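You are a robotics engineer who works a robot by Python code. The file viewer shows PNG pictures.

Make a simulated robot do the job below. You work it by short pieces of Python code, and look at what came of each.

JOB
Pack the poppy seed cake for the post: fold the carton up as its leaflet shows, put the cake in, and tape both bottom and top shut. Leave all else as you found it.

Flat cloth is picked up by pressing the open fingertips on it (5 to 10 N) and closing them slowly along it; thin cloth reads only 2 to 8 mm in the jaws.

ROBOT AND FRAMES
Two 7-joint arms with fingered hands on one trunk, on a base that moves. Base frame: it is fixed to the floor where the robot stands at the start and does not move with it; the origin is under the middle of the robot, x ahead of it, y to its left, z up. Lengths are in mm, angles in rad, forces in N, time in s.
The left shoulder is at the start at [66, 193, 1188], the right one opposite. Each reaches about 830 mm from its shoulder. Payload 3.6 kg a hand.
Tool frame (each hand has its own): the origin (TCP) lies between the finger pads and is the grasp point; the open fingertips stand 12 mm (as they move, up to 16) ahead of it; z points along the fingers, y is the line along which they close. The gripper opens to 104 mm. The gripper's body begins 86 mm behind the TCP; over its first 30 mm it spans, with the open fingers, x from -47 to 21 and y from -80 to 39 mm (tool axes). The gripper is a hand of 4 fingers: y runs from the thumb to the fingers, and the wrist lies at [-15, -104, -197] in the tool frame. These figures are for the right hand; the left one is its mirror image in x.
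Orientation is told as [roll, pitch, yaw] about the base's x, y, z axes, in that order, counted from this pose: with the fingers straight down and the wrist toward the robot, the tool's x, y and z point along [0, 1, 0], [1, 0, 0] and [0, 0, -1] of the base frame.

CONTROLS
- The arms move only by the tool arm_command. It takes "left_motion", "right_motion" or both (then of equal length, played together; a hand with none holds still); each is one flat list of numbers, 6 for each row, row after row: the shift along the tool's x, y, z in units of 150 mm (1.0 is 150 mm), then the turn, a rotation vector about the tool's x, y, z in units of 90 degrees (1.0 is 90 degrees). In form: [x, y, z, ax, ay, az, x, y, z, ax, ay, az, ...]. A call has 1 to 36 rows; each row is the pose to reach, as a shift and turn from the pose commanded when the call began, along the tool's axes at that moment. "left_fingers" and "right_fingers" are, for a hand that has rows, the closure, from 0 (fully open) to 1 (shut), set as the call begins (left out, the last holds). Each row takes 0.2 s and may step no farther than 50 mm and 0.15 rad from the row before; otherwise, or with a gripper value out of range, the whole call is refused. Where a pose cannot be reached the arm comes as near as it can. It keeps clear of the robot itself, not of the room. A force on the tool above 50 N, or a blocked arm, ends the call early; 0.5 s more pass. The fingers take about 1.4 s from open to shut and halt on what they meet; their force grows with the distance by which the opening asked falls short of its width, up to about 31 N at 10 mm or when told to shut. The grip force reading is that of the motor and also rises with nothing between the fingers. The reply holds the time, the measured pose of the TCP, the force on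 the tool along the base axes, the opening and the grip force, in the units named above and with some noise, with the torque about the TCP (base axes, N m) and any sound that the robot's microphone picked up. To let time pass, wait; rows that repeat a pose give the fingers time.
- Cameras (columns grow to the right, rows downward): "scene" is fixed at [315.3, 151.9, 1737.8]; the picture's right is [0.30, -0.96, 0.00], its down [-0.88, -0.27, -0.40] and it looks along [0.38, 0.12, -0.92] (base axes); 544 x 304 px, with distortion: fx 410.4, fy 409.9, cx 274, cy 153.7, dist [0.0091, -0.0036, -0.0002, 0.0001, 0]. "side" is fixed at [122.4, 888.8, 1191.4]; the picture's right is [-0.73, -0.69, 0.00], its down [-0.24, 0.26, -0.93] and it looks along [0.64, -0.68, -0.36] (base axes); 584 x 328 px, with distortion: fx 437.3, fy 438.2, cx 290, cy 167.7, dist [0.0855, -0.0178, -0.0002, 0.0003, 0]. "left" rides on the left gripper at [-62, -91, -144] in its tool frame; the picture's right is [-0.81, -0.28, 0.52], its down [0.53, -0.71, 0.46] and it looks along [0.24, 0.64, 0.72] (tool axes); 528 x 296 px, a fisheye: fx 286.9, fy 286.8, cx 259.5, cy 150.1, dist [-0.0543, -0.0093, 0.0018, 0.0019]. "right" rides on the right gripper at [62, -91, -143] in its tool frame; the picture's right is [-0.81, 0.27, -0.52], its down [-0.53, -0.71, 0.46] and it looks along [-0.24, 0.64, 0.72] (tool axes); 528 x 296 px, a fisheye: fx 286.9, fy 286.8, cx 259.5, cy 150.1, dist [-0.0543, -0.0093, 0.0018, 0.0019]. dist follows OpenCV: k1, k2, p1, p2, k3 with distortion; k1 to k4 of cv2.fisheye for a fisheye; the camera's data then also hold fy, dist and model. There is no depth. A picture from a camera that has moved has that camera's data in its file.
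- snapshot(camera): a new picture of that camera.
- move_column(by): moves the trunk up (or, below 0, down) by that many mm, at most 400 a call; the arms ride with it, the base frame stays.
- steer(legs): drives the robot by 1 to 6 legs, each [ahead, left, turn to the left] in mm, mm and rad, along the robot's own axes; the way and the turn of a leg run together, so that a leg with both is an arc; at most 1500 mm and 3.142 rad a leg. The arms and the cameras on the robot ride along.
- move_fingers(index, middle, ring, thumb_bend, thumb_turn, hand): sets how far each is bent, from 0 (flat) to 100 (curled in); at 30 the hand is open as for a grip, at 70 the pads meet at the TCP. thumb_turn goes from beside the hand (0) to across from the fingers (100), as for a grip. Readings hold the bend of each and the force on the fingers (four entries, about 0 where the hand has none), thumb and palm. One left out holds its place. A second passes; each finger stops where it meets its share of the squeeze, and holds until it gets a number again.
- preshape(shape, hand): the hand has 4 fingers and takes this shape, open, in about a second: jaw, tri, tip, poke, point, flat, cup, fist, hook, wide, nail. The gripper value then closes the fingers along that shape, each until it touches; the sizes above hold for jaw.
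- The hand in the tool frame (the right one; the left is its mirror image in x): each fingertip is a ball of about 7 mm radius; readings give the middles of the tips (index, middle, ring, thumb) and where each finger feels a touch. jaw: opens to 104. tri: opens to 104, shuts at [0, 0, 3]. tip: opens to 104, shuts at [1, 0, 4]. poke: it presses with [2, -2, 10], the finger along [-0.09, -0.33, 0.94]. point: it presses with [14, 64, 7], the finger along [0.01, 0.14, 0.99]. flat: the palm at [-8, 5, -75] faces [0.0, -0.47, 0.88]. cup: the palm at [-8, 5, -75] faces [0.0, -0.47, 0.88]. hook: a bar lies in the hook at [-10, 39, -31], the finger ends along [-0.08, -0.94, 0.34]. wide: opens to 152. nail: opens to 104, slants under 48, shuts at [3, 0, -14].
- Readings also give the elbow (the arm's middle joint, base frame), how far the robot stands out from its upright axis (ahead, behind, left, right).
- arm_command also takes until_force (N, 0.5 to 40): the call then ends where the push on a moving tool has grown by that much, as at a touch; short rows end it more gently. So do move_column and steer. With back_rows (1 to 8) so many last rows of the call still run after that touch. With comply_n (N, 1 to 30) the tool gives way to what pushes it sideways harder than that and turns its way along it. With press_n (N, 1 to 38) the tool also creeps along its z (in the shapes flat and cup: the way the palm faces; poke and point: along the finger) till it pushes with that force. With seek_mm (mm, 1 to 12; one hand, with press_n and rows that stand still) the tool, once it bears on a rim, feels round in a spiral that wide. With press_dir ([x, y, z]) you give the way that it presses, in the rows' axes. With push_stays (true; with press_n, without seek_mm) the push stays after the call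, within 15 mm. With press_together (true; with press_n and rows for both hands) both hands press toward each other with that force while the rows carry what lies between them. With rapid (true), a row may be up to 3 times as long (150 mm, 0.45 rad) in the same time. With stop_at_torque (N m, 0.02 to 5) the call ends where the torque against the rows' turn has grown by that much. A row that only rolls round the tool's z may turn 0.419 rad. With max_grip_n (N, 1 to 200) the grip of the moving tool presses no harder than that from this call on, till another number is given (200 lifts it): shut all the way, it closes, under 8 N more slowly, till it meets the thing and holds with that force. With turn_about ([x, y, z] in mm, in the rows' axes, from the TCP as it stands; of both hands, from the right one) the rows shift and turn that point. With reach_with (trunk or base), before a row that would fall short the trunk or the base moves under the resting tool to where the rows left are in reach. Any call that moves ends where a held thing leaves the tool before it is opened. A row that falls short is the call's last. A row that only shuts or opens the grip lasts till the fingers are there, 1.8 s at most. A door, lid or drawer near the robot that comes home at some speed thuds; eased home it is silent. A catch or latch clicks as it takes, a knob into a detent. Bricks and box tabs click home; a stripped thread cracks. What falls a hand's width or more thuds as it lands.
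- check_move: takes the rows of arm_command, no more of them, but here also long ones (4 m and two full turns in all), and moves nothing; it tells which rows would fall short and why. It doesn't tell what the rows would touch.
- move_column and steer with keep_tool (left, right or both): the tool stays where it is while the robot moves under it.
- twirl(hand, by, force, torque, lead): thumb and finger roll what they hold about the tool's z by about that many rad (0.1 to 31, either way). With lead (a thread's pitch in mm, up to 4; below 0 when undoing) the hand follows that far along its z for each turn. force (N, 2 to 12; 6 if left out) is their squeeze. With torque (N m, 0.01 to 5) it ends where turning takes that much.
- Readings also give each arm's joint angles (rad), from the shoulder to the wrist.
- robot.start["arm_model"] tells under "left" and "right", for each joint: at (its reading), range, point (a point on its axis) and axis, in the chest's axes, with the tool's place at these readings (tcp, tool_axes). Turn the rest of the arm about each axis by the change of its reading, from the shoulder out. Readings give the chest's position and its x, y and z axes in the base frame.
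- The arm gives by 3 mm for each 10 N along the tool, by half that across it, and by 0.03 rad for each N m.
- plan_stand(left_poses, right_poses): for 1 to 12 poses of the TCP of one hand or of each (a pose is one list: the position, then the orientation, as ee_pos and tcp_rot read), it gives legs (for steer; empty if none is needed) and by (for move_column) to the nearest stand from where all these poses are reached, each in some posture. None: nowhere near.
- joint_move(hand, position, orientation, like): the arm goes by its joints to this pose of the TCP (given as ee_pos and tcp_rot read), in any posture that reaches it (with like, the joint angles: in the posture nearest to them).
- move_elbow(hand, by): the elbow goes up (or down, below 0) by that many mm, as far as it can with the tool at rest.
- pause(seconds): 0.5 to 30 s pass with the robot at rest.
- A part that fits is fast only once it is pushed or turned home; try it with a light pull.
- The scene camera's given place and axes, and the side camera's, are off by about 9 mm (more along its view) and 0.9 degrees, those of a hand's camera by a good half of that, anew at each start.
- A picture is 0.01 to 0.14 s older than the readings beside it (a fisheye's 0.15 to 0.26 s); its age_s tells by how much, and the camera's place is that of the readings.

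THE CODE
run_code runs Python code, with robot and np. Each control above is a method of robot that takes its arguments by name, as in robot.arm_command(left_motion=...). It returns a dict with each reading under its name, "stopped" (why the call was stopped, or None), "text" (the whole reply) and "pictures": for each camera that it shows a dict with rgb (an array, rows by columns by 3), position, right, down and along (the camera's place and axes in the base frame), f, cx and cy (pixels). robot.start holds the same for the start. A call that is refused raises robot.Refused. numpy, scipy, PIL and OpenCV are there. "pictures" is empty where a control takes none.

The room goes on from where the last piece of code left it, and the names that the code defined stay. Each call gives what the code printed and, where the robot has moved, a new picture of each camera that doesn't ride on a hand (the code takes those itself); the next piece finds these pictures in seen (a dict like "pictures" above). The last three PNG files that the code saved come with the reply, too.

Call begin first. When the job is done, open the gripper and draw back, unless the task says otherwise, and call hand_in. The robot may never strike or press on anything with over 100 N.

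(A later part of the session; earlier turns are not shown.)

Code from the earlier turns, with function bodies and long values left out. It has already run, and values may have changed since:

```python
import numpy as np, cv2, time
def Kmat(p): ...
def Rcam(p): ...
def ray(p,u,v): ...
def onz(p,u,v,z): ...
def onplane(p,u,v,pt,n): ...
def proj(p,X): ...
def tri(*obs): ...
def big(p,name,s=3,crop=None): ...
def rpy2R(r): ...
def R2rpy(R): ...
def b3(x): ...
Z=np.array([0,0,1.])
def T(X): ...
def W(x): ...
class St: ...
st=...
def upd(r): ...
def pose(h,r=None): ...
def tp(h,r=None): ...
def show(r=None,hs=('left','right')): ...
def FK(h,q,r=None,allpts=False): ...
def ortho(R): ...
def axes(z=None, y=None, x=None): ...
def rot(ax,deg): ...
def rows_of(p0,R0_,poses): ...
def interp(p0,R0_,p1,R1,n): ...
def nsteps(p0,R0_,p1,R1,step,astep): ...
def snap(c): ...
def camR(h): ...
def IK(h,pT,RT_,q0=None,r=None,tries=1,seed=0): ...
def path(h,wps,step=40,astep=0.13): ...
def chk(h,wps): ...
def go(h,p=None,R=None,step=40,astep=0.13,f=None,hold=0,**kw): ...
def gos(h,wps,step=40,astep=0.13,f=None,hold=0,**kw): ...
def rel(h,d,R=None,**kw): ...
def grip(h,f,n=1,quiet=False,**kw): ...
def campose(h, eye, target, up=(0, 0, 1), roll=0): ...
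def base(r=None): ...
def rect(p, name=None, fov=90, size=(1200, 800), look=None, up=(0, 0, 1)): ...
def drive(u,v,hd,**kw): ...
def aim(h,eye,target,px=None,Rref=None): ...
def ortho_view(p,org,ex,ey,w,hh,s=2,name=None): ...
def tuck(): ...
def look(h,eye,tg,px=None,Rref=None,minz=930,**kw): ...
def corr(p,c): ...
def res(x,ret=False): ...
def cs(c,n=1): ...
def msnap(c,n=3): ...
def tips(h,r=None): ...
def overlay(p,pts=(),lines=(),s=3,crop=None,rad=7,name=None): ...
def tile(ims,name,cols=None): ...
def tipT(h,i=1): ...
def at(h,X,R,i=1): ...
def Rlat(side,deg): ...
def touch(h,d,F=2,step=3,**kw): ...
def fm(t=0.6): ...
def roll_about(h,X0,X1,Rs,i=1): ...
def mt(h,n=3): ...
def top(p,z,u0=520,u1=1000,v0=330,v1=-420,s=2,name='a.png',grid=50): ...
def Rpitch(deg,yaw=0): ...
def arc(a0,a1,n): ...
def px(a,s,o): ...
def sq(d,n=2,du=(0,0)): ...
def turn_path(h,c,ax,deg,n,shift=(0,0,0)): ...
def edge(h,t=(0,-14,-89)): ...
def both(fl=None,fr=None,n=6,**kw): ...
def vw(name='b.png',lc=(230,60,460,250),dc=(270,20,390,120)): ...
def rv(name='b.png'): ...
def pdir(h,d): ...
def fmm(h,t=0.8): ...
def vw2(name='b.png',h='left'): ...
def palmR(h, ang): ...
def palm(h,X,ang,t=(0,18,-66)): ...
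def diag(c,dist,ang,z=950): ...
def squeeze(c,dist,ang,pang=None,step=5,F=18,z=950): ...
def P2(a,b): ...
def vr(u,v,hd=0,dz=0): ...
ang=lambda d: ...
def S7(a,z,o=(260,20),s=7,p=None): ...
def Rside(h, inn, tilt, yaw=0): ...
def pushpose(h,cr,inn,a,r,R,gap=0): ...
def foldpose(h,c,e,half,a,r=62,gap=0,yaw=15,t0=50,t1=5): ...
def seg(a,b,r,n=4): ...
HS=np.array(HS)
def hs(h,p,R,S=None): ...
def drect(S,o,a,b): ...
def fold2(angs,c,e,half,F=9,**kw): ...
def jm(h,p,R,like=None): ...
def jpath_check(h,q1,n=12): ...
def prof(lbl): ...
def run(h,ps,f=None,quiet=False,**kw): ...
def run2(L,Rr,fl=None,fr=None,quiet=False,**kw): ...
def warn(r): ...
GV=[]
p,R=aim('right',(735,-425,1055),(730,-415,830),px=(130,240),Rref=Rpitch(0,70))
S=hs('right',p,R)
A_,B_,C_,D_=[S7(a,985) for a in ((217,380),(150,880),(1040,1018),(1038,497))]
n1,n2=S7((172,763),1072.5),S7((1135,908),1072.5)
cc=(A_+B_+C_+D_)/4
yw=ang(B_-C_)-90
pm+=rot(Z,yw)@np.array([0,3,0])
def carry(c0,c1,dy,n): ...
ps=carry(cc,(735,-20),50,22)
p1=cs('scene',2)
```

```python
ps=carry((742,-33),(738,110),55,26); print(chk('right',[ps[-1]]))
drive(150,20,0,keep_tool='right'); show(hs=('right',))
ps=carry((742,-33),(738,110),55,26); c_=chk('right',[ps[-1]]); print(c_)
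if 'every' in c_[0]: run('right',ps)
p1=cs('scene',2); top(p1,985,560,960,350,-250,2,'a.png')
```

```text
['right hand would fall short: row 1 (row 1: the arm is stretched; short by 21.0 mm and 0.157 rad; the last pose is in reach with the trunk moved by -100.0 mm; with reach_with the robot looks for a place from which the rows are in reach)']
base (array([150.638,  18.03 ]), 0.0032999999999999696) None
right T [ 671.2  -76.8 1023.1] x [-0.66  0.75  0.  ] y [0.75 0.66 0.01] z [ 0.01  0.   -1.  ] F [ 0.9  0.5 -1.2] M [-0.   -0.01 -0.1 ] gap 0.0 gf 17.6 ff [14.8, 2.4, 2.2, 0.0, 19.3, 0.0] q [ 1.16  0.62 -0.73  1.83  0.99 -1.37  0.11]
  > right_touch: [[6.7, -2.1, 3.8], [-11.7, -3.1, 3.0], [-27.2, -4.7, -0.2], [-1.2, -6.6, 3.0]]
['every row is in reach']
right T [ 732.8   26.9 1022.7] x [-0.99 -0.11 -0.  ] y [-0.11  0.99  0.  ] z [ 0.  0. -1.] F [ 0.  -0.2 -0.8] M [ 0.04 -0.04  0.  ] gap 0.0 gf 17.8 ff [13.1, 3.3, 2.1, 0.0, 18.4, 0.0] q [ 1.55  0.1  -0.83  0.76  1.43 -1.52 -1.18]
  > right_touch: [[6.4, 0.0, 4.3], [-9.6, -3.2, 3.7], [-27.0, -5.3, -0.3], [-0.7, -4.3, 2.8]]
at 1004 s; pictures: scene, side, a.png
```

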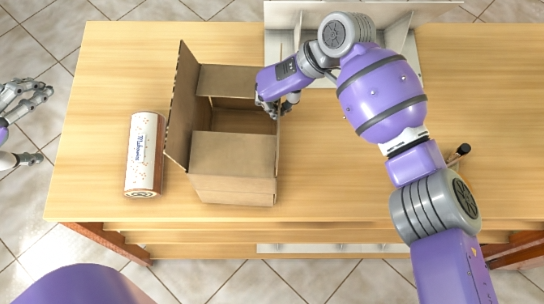

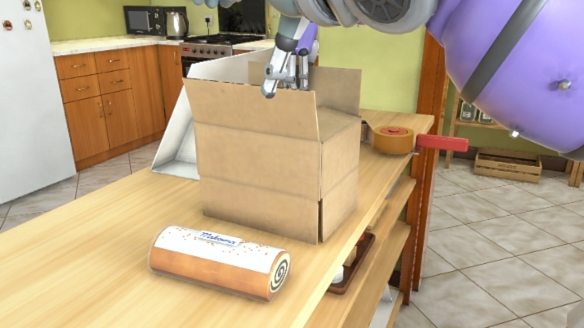

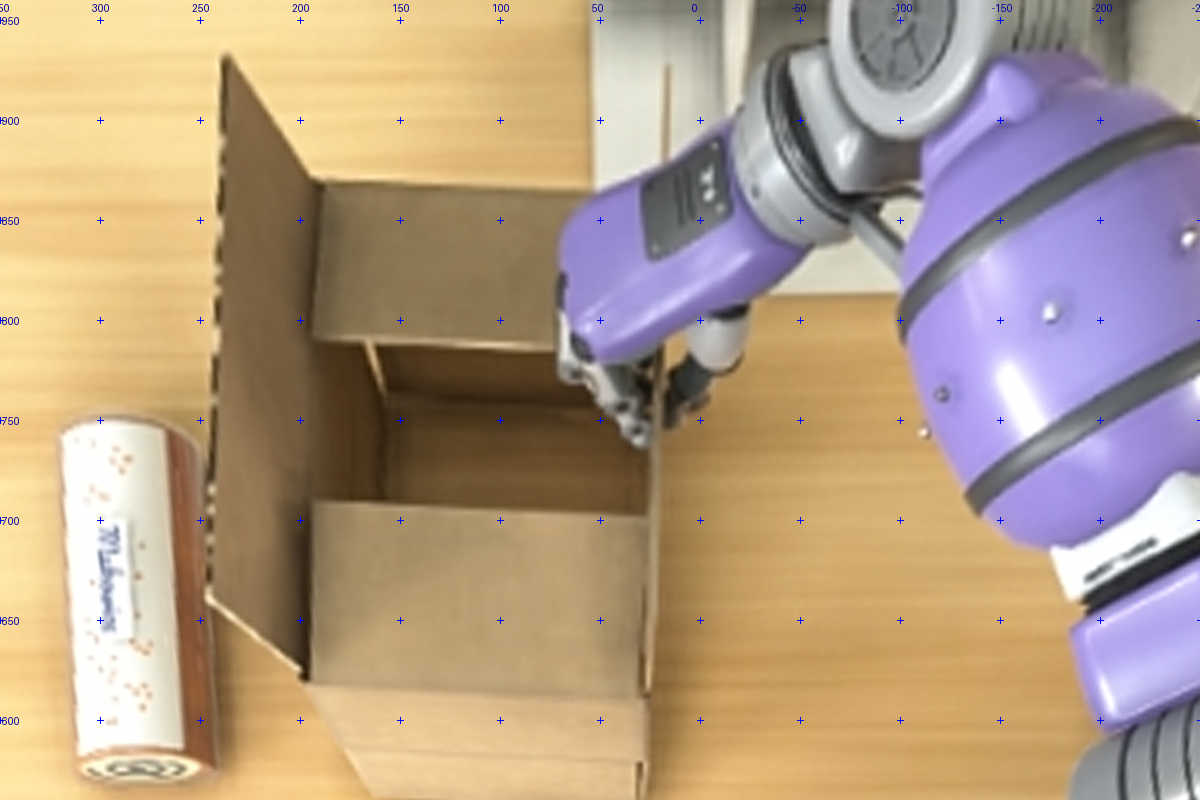

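```python
run('right',carry((741,110),(739,110),2.5,4),quiet=True); rel('right',(0,0,-2),quiet=True)
grip('right',0.55,n=6,quiet=True); rel('right',(0,0,80),step=15,quiet=True)
go('right',(700,-120,1100),Rside('right',[0,1,0],40,35),quiet=True)
drive(160,110,0,keep_tool='right'); r=upd(robot.move_column(by=-60)); 
go('left',(720,330,1060),Rside('left',[0,-1,0],50,30),quiet=True)
both(0.2,0.2,6,max_grip_n=12); both(1,1,9); show(); print(st.r['left_fingertips'],st.r['right_fingertips'])
ps_=cs('scene',3); overlay(ps_,s=7,crop=(130,20,340,220),name='a.png')
```

```text
base (array([158.175, 110.842]), -0.0037000000000000366) None
left T [ 720.7  332.2 1058.2] x [ 0.87  0.5  -0.01] y [ 0.33 -0.55  0.77] z [ 0.38 -0.67 -0.64] F [-0.3  0.3  0.4] M [-0.01 -0.01  0.01] gap 0.2 gf 11.7 ff [0.0, 0.0, 0.0, 0.0, 0.0, 0.0] q [ 0.91  0.69  0.02  1.56  1.96 -1.16 -1.03]
right T [ 699.1 -118.7 1041. ] x [-0.82  0.57  0.01] y [0.45 0.63 0.64] z [ 0.36  0.53 -0.77] F [ 0.3  0.6 -0.1] M [-0.01  0.   -0.01] gap 0.1 gf 11.5 ff [0.1, 0.1, 0.0, 0.0, 0.1, 0.0] q [ 0.83  0.72  0.08  1.74  1.74 -1.17 -0.8 ]
[[-6.2, 3.5, 4.3], [11.0, 0.6, 3.1], [26.9, 1.9, 1.1], [-0.2, -4.7, 1.7]] [[5.8, 3.6, 4.3], [-11.4, 2.2, 3.0], [-27.7, 3.5, -0.4], [-0.7, -3.6, 2.1]]
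at 1024 s; pictures: scene, side, a.png
```

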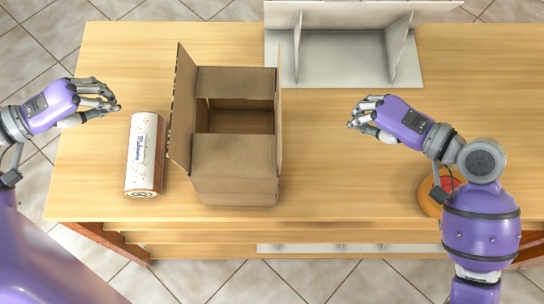

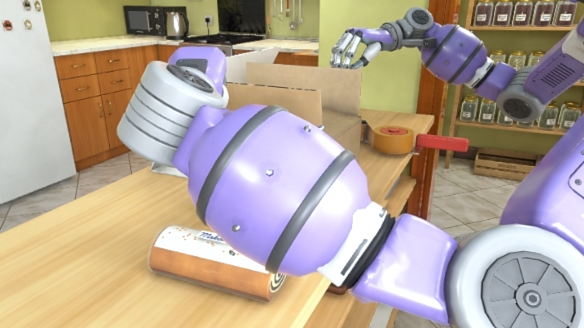

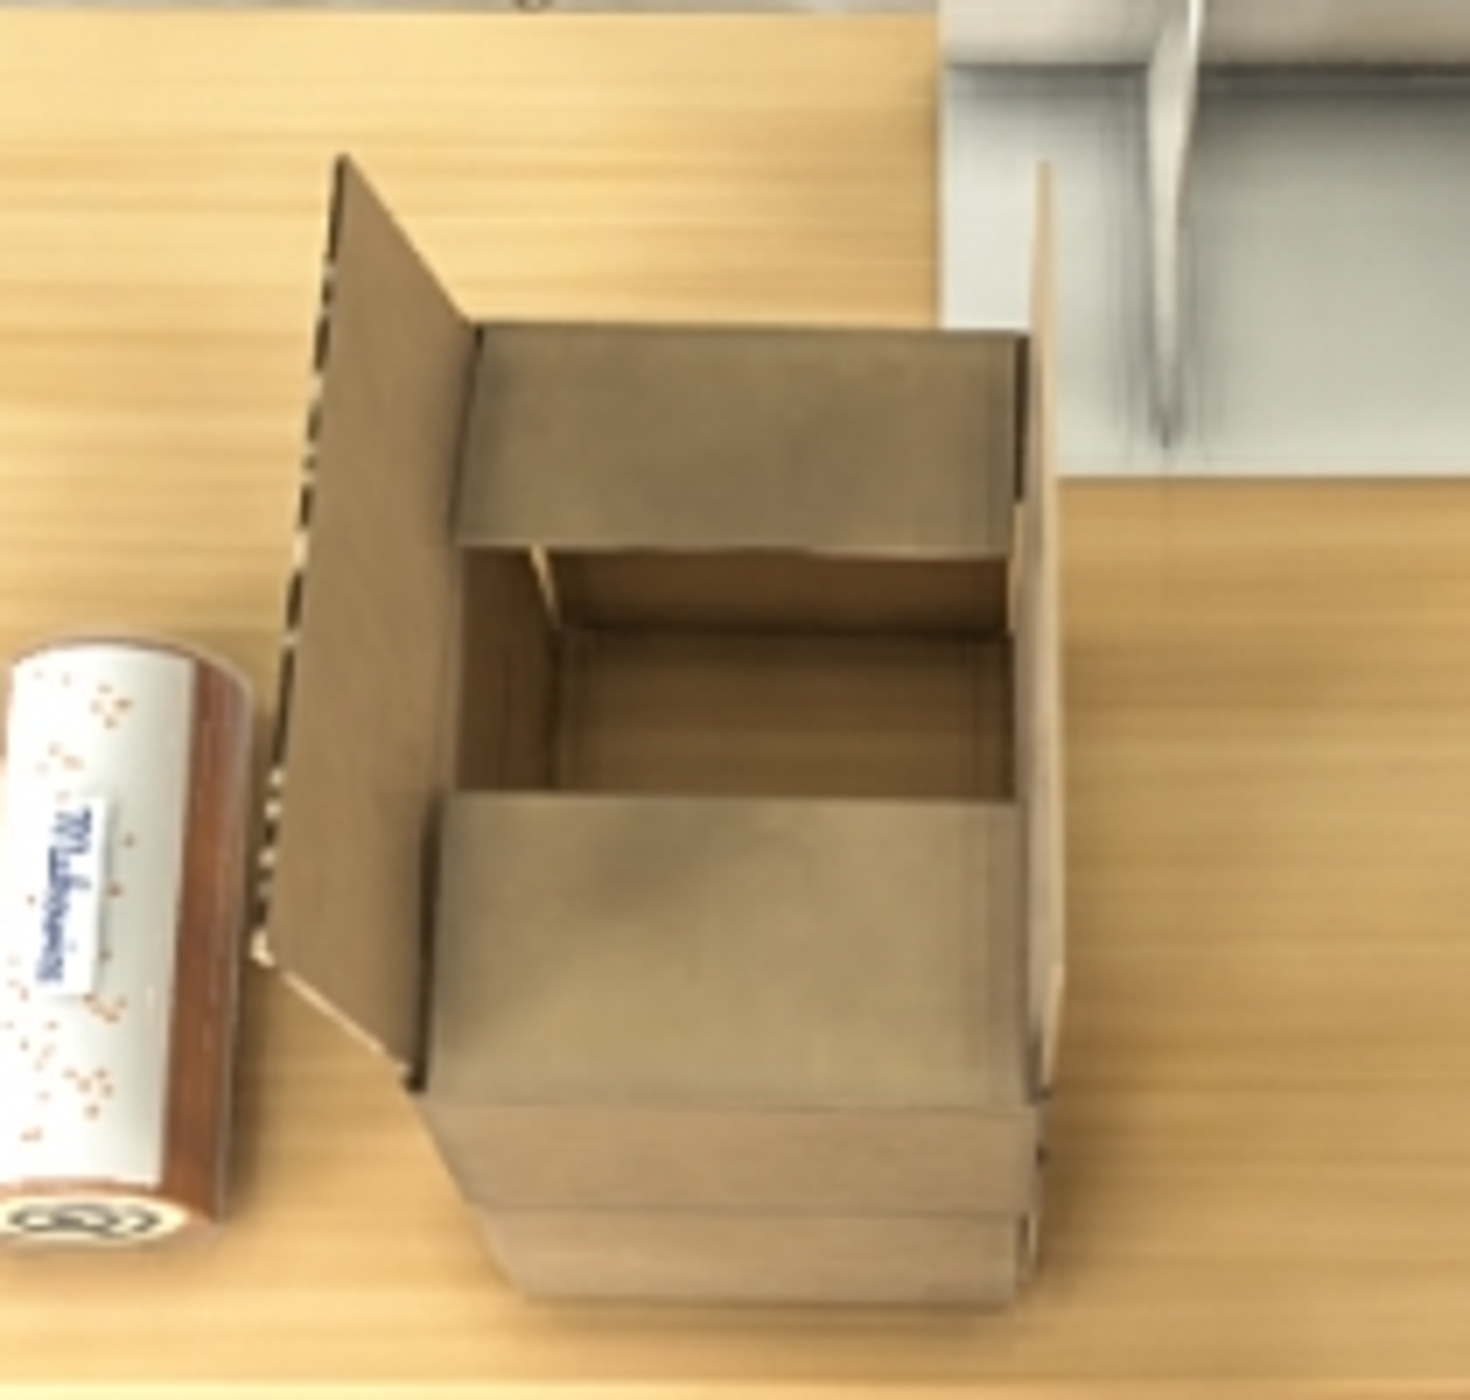

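```python
o=(130,20); K=[S7(a,987,o) for a in ((474,322),(408,1095),(1050,1103),(1032,332))]; print(np.round(K,1))
cc=np.mean(K,0); cc[2]=987.5; e_=(K[0]-K[3]+K[1]-K[2]); e_/=np.linalg.norm(e_); print(cc,e_)
TIPS={h:np.array(st.r[h+'_fingertips']) for h in ('left','right')}
KW=dict(yaw=25,t0=52,t1=36)
def lp(h,a,gap=0):
    k=np.clip(a/90,0,1); return foldpose(h,cc,e_,84.5,a,r=64-14*k,gap=gap,**KW)
def dss(A,B): return float((np.linalg.norm(A[:,None,:3]-B[None,:,:3],axis=2)-A[:,None,3]-B[None,:,3]).min())
for a in (60,75,90): print(a,dss(hs('left',*lp('left',a)),hs('right',*lp('right',a))),lp('left',a)[0].round(),lp('right',a)[0].round())
for h in ('left','right'): print(chk(h,[lp(h,a) for a in (-15,0,30,60,90)]))
def fold3(aa,F=9):
    r=run2(path('left',[lp('left',a[0]) for a in aa],step=12,astep=0.08),path('right',[lp('right',a[1]) for a in aa],step=12,astep=0.08),quiet=True,until_force=F); print(aa[-1],fm(),st.r['left_finger forces'],st.r['right_finger forces'])
run2(path('left',[lp('left',-15,15)+(10,)]),path('right',[lp('right',0,15)+(10,)]),quiet=True)
fold3([(-15,0),(-5,8),(5,15),(20,25)]); p1=cs('scene',2)
fold3([(30,33),(40,41),(50,50),(60,60)]); p2=cs('scene',2)
tile([overlay(p,s=4.5,crop=(130,20,340,220)) for p in (p1,p2)],'a.png')
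```

```text
[[862.6 195.6 987. ]
 [611.5 193.7 987. ]
 [611.3  19.3 987. ]
 [862.1  25.  987. ]]
[736.879 108.376 987.5  ] [ 0.002  1.    -0.   ]
60 42.74326893569028 [ 729.  155. 1025.] [ 728.   62. 1025.]
75 23.577282168209415 [ 729.  146. 1013.] [ 728.   70. 1013.]
90 12.715448177155782 [ 729.  141. 1001.] [ 728.   74. 1000.]
['every row is in reach']
['every row is in reach']
  !! stopped: stopped in row 6 (right hand): the force on the tool changed by as much as was asked; the commanded pose now lies on the row's line, as far along as the tool got
(20, 25) (array([0.4, 3.7, 0. ]), array([ 0. , -3. ,  1.4])) [0.0, 0.0, 0.0, 0.0, 0.0, 0.0] [0.0, 0.0, 0.0, 0.1, 0.0, 0.0]
  !! stopped: stopped in row 2 (right hand): the force on the tool changed by as much as was asked; the commanded pose now lies on the row's line, as far along as the tool got
(60, 60) (array([1.5, 4.4, 0. ]), array([-0.4, -2.5,  0.9])) [0.0, 0.1, 0.0, 0.0, 0.0, 0.0] [0.0, 0.1, 0.1, 0.1, 0.1, 0.0]
at 1032 s; pictures: scene, side, a.png
```

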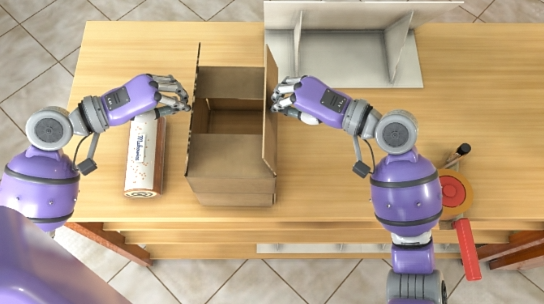

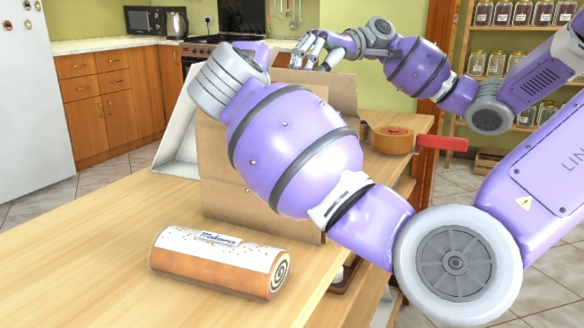

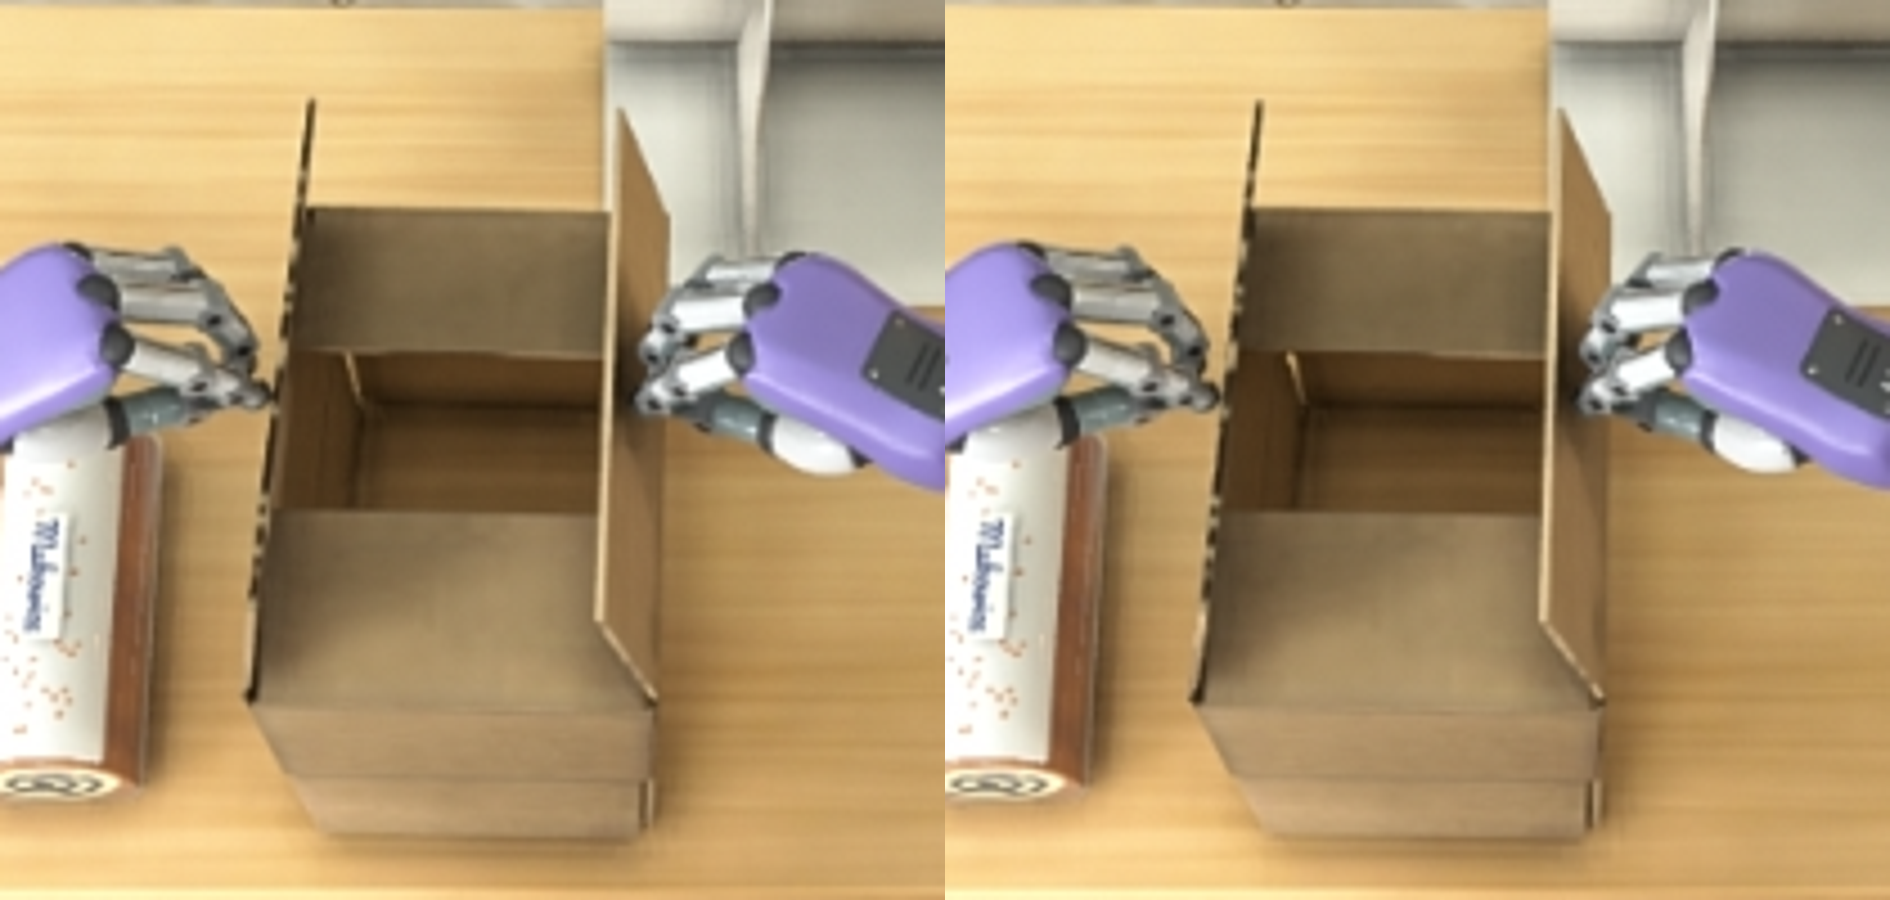

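```python
pl,Rl=tp('left');pr,Rr_=tp('right')
run2(path('left',[(pl+[0,35,0],Rl,5),((640,380,1130),Rpitch(45,-40),10)]),path('right',[(pr+[0,-35,0],Rr_,5),(pr+[-30,-90,70],Rr_,10)]),quiet=True)
go('right',(600,100,1120),Rpitch(25,10),quiet=True)
ps_=cs('scene',3); pr1=cs('right',3); overlay(pr1,s=3.5,name='a.png'); overlay(ps_,s=7,crop=(130,20,340,220),name='b.png')
```

```text
at 1038 s; pictures: scene, side, a.png, b.png
```

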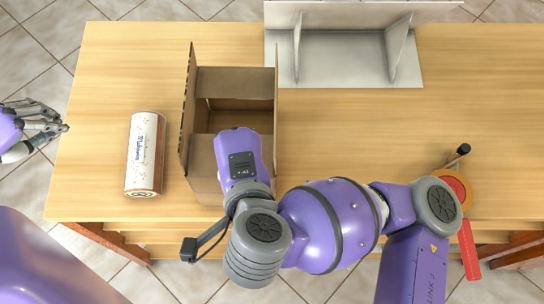

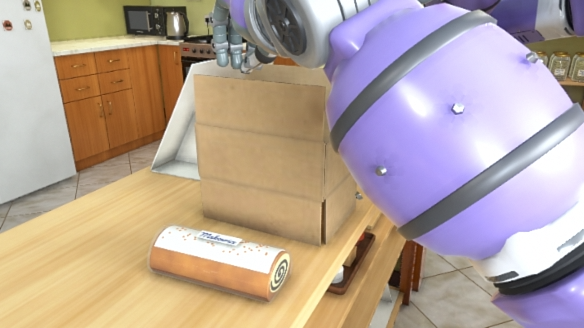

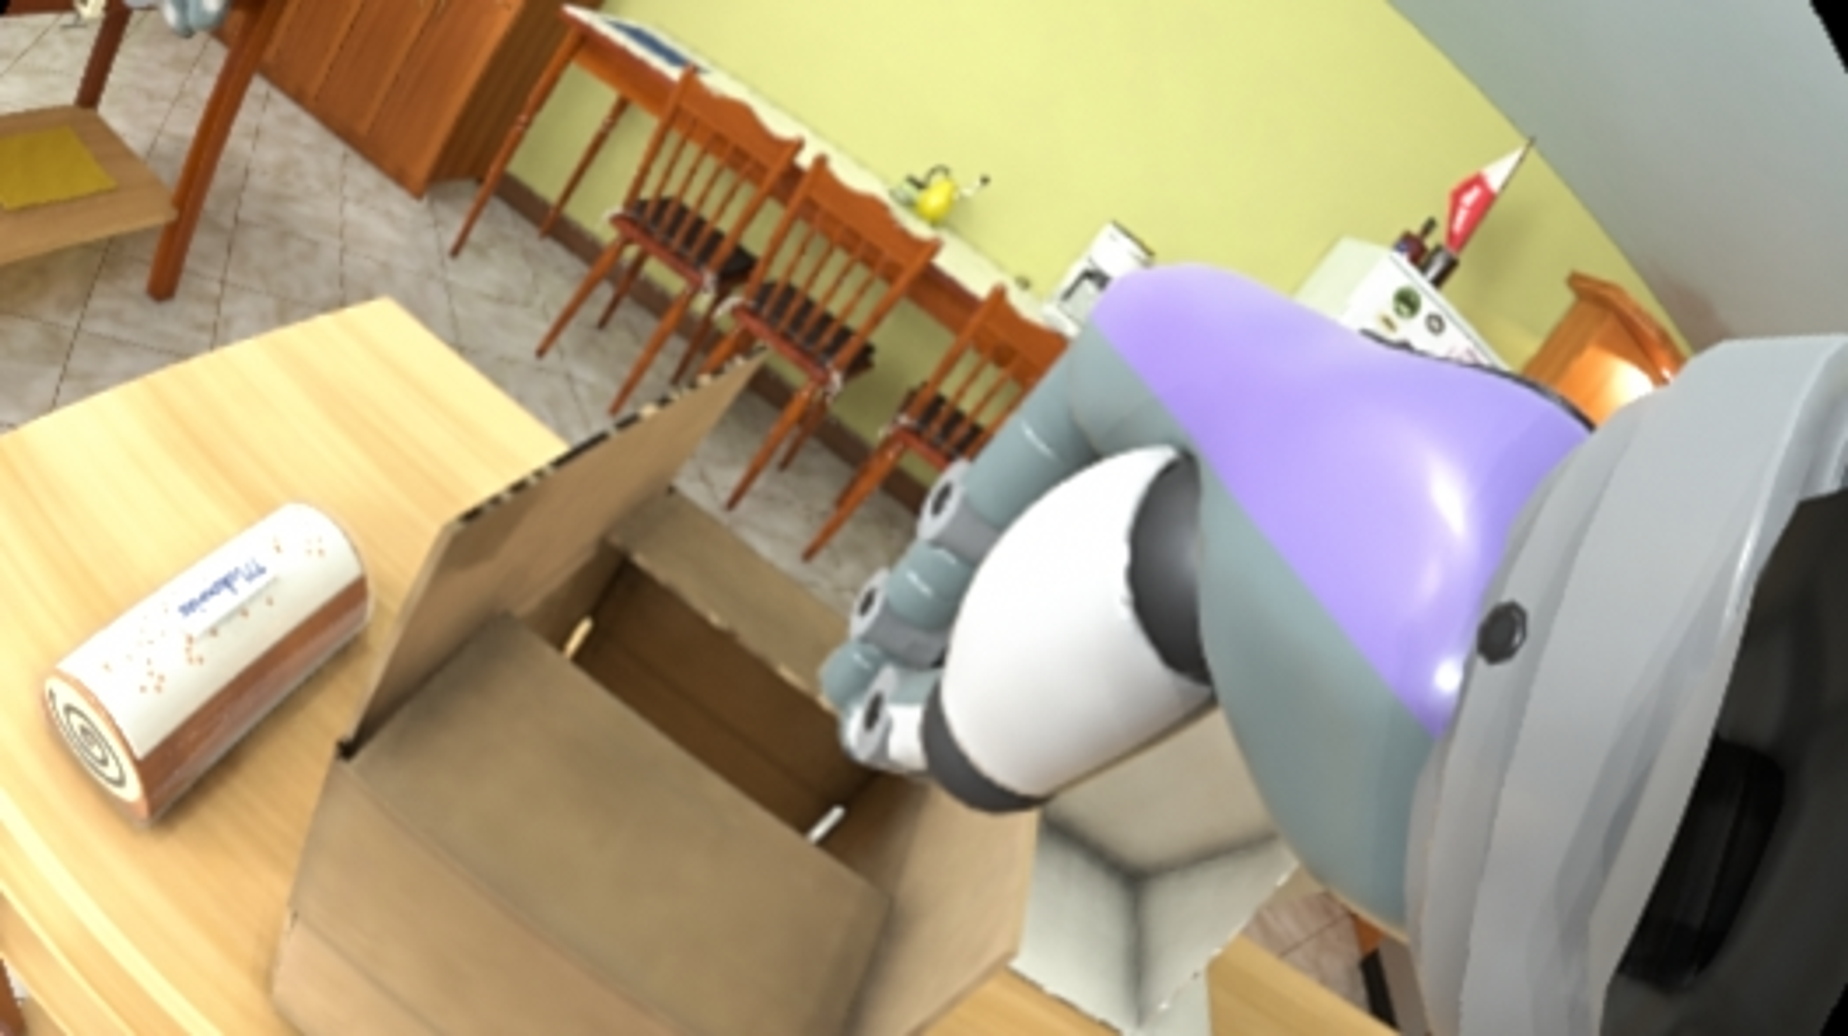

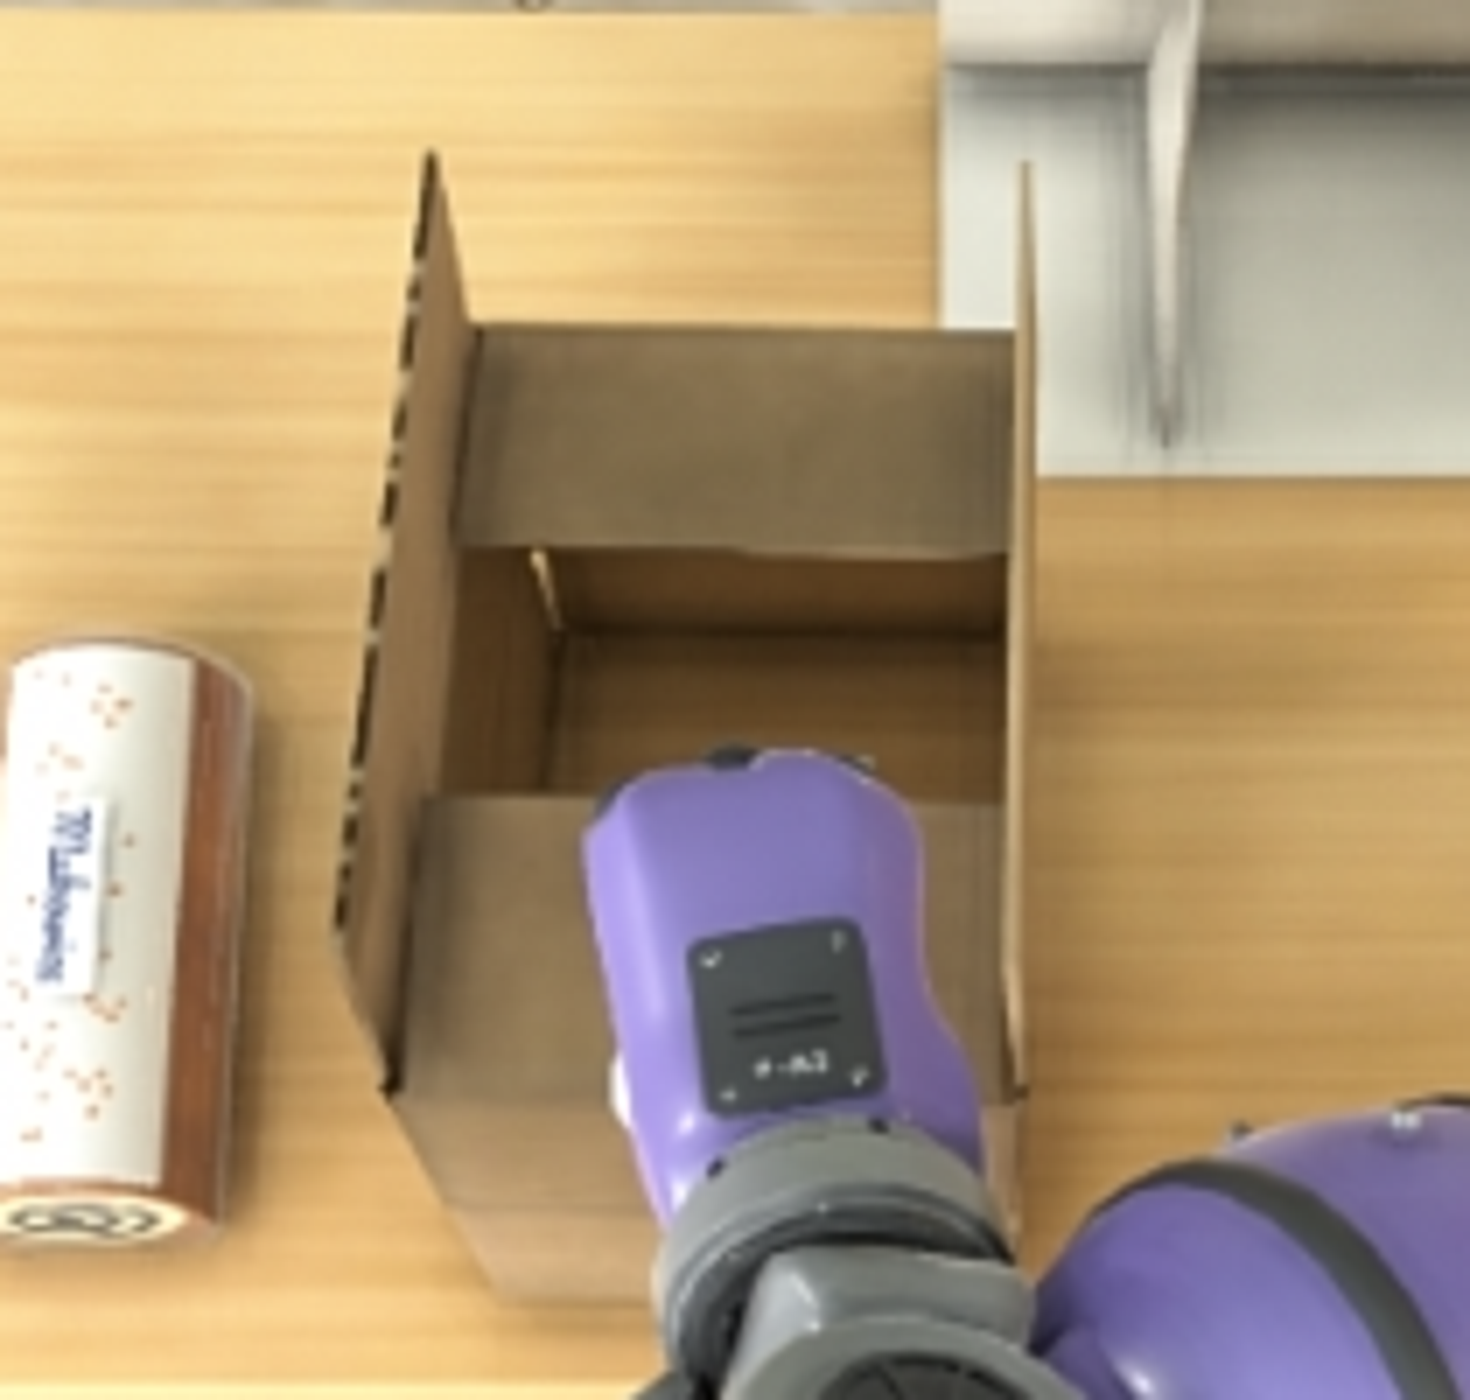

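```python
def PX(p,a,s,o=(0,0)): return (p,o[0]+(a[0]+.5)/s-.5,o[1]+(a[1]+.5)/s-.5)
for n,a,b in (('nearTipL',(425,795),(500,612)),('farTipL',(455,545),(607,541)),('nearCreaseL',(397,1099),(349,762)),('farCreaseL',(482,324),(673,489)),('leftTopN',(340,935),(455,518)),('leftTopF',(432,148),(765,347))):
    X,e=tri(PX(ps_,a,7,(130,20)),PX(pr1,b,3.5)); print(n,T(X).round(1),e)
```

```text
nearTipL [701.2 196.8 988.5] [0.3, 0.3]
farTipL [785.9 194.3 983.6] [1.4, 1.4]
nearCreaseL [613.1 196.7 979.7] [1.3, 1.3]
farCreaseL [869.7 194.7 975.8] [0.6, 0.6]
leftTopN [ 623.2  197.4 1070.1] [0.6, 0.6]
leftTopF [ 866.5  195.4 1064.5] [0.2, 0.2]
at 1038 s; pictures: none, as the robot has not moved
```

```python
K=[S7(a,987,(130,20)) for a in ((474,322),(383,1095),(1027,1103),(1032,332))]; cc=np.mean(K,0); cc[2]=985; print(cc)
el=np.array([1,-0.02,0]); el/=np.linalg.norm(el)
TIPS['right']=np.array(st.r['right_fingertips'])
def spose(which,a,r=66,gap=0):
    s=1 if which=='near' else -1
    return pushpose('right',cc-s*el*124.5,s*el,a,r,Rpitch(8 if which=='near' else -12,12),gap)
for w in ('near','far'):
    W_=[spose(w,80,gap=15)]+[spose(w,a) for a in (85,100,115,127)]
    print(w,[x[0].round() for x in W_],chk('right',W_),[round(min(drect(hs('right',*x,S=HS[:-10]),K[2],K[3]-K[2],[0,0,86]),drect(hs('right',*x),K[1],K[0]-K[1],[0,0,86]))) for x in W_])
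```

```text
[736.839 111.632 985.   ]
near [array([ 670.,  121., 1023.]), array([ 675.,  121., 1003.]), array([678., 121., 986.]), array([677., 121., 969.]), array([672., 121., 956.])] ['every row is in reach'] [55, 48, 41, 33, 31]
far [array([ 800.,  118., 1024.]), array([ 795.,  118., 1004.]), array([792., 118., 986.]), array([793., 118., 968.]), array([797., 118., 955.])] ['every row is in reach'] [47, 45, 45, 40, 29]
at 1038 s; pictures: scene, side
```

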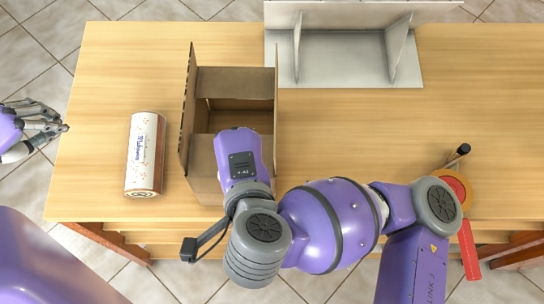

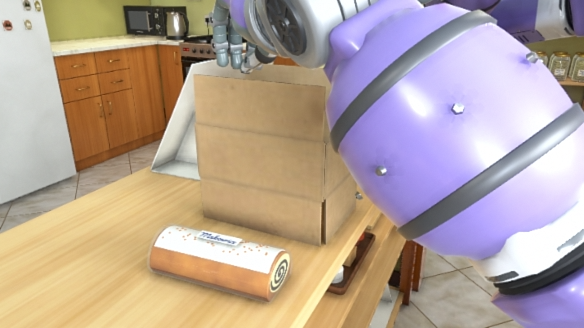

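```python
def fore(h):
    p,R=tp(h); w=p+R@np.array([-15 if h=='right' else 15,-104,-197]); e=T(st.r[h+'_elbow'])
    return np.array([np.r_[w+(e-w)*t,r] for t,r in ((0,52),(.2,55),(.35,68),(.5,68),(.65,55),(.8,48),(1,60))])
upd(robot.move_elbow(hand='right',by=90)); print(T(st.r['right_elbow']))
def press_short(w,amax):
    go('right',*spose(w,80,gap=15),step=20,quiet=True); print('fore',drect(fore('right'),K[2],K[3]-K[2],[0,0,86]))
    gos('right',[spose(w,a) for a in (85,100,115,amax)],step=6,until_force=7,quiet=True); print(fmm('right',1.0),'fore',drect(fore('right'),K[2],K[3]-K[2],[0,0,86]),tp('right')[0])
    p=cs('right'); gos('right',[spose(w,100),spose(w,80,gap=15)],step=12,quiet=True); return p
pa=press_short('near',126); pb=press_short('far',125)
go('right',(600,100,1120),Rpitch(25,10),quiet=True)
ps_=cs('scene',3); pr1=cs('right',3); overlay(pr1,s=3.5,name='a.png'); overlay(ps_,s=7,crop=(130,20,340,220),name='b.png'); tile([overlay(p,s=1.8) for p in (pa,pb)],'c.png')
```

```text
[ 507.17  -216.902 1206.   ]
fore 82.43597029816925
(array([1. , 0.6, 1.9]), array([ 0.03,  0.03, -0.02]), [0.0, 0.1, 0.1, 0.0, 0.0, 0.0]) fore 40.62249429715985 [673.22 120.62 956.5 ]
fore 80.37357915428439
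(array([-1. , -0.3,  4.9]), array([-0.06, -0.1 , -0.02]), [0.0, 4.1, 0.0, 0.0, 0.0, 0.1]) fore 25.905981808540076 [795.395 118.348 959.   ]
at 1058 s; pictures: scene, side, a.png, b.png, c.png
```

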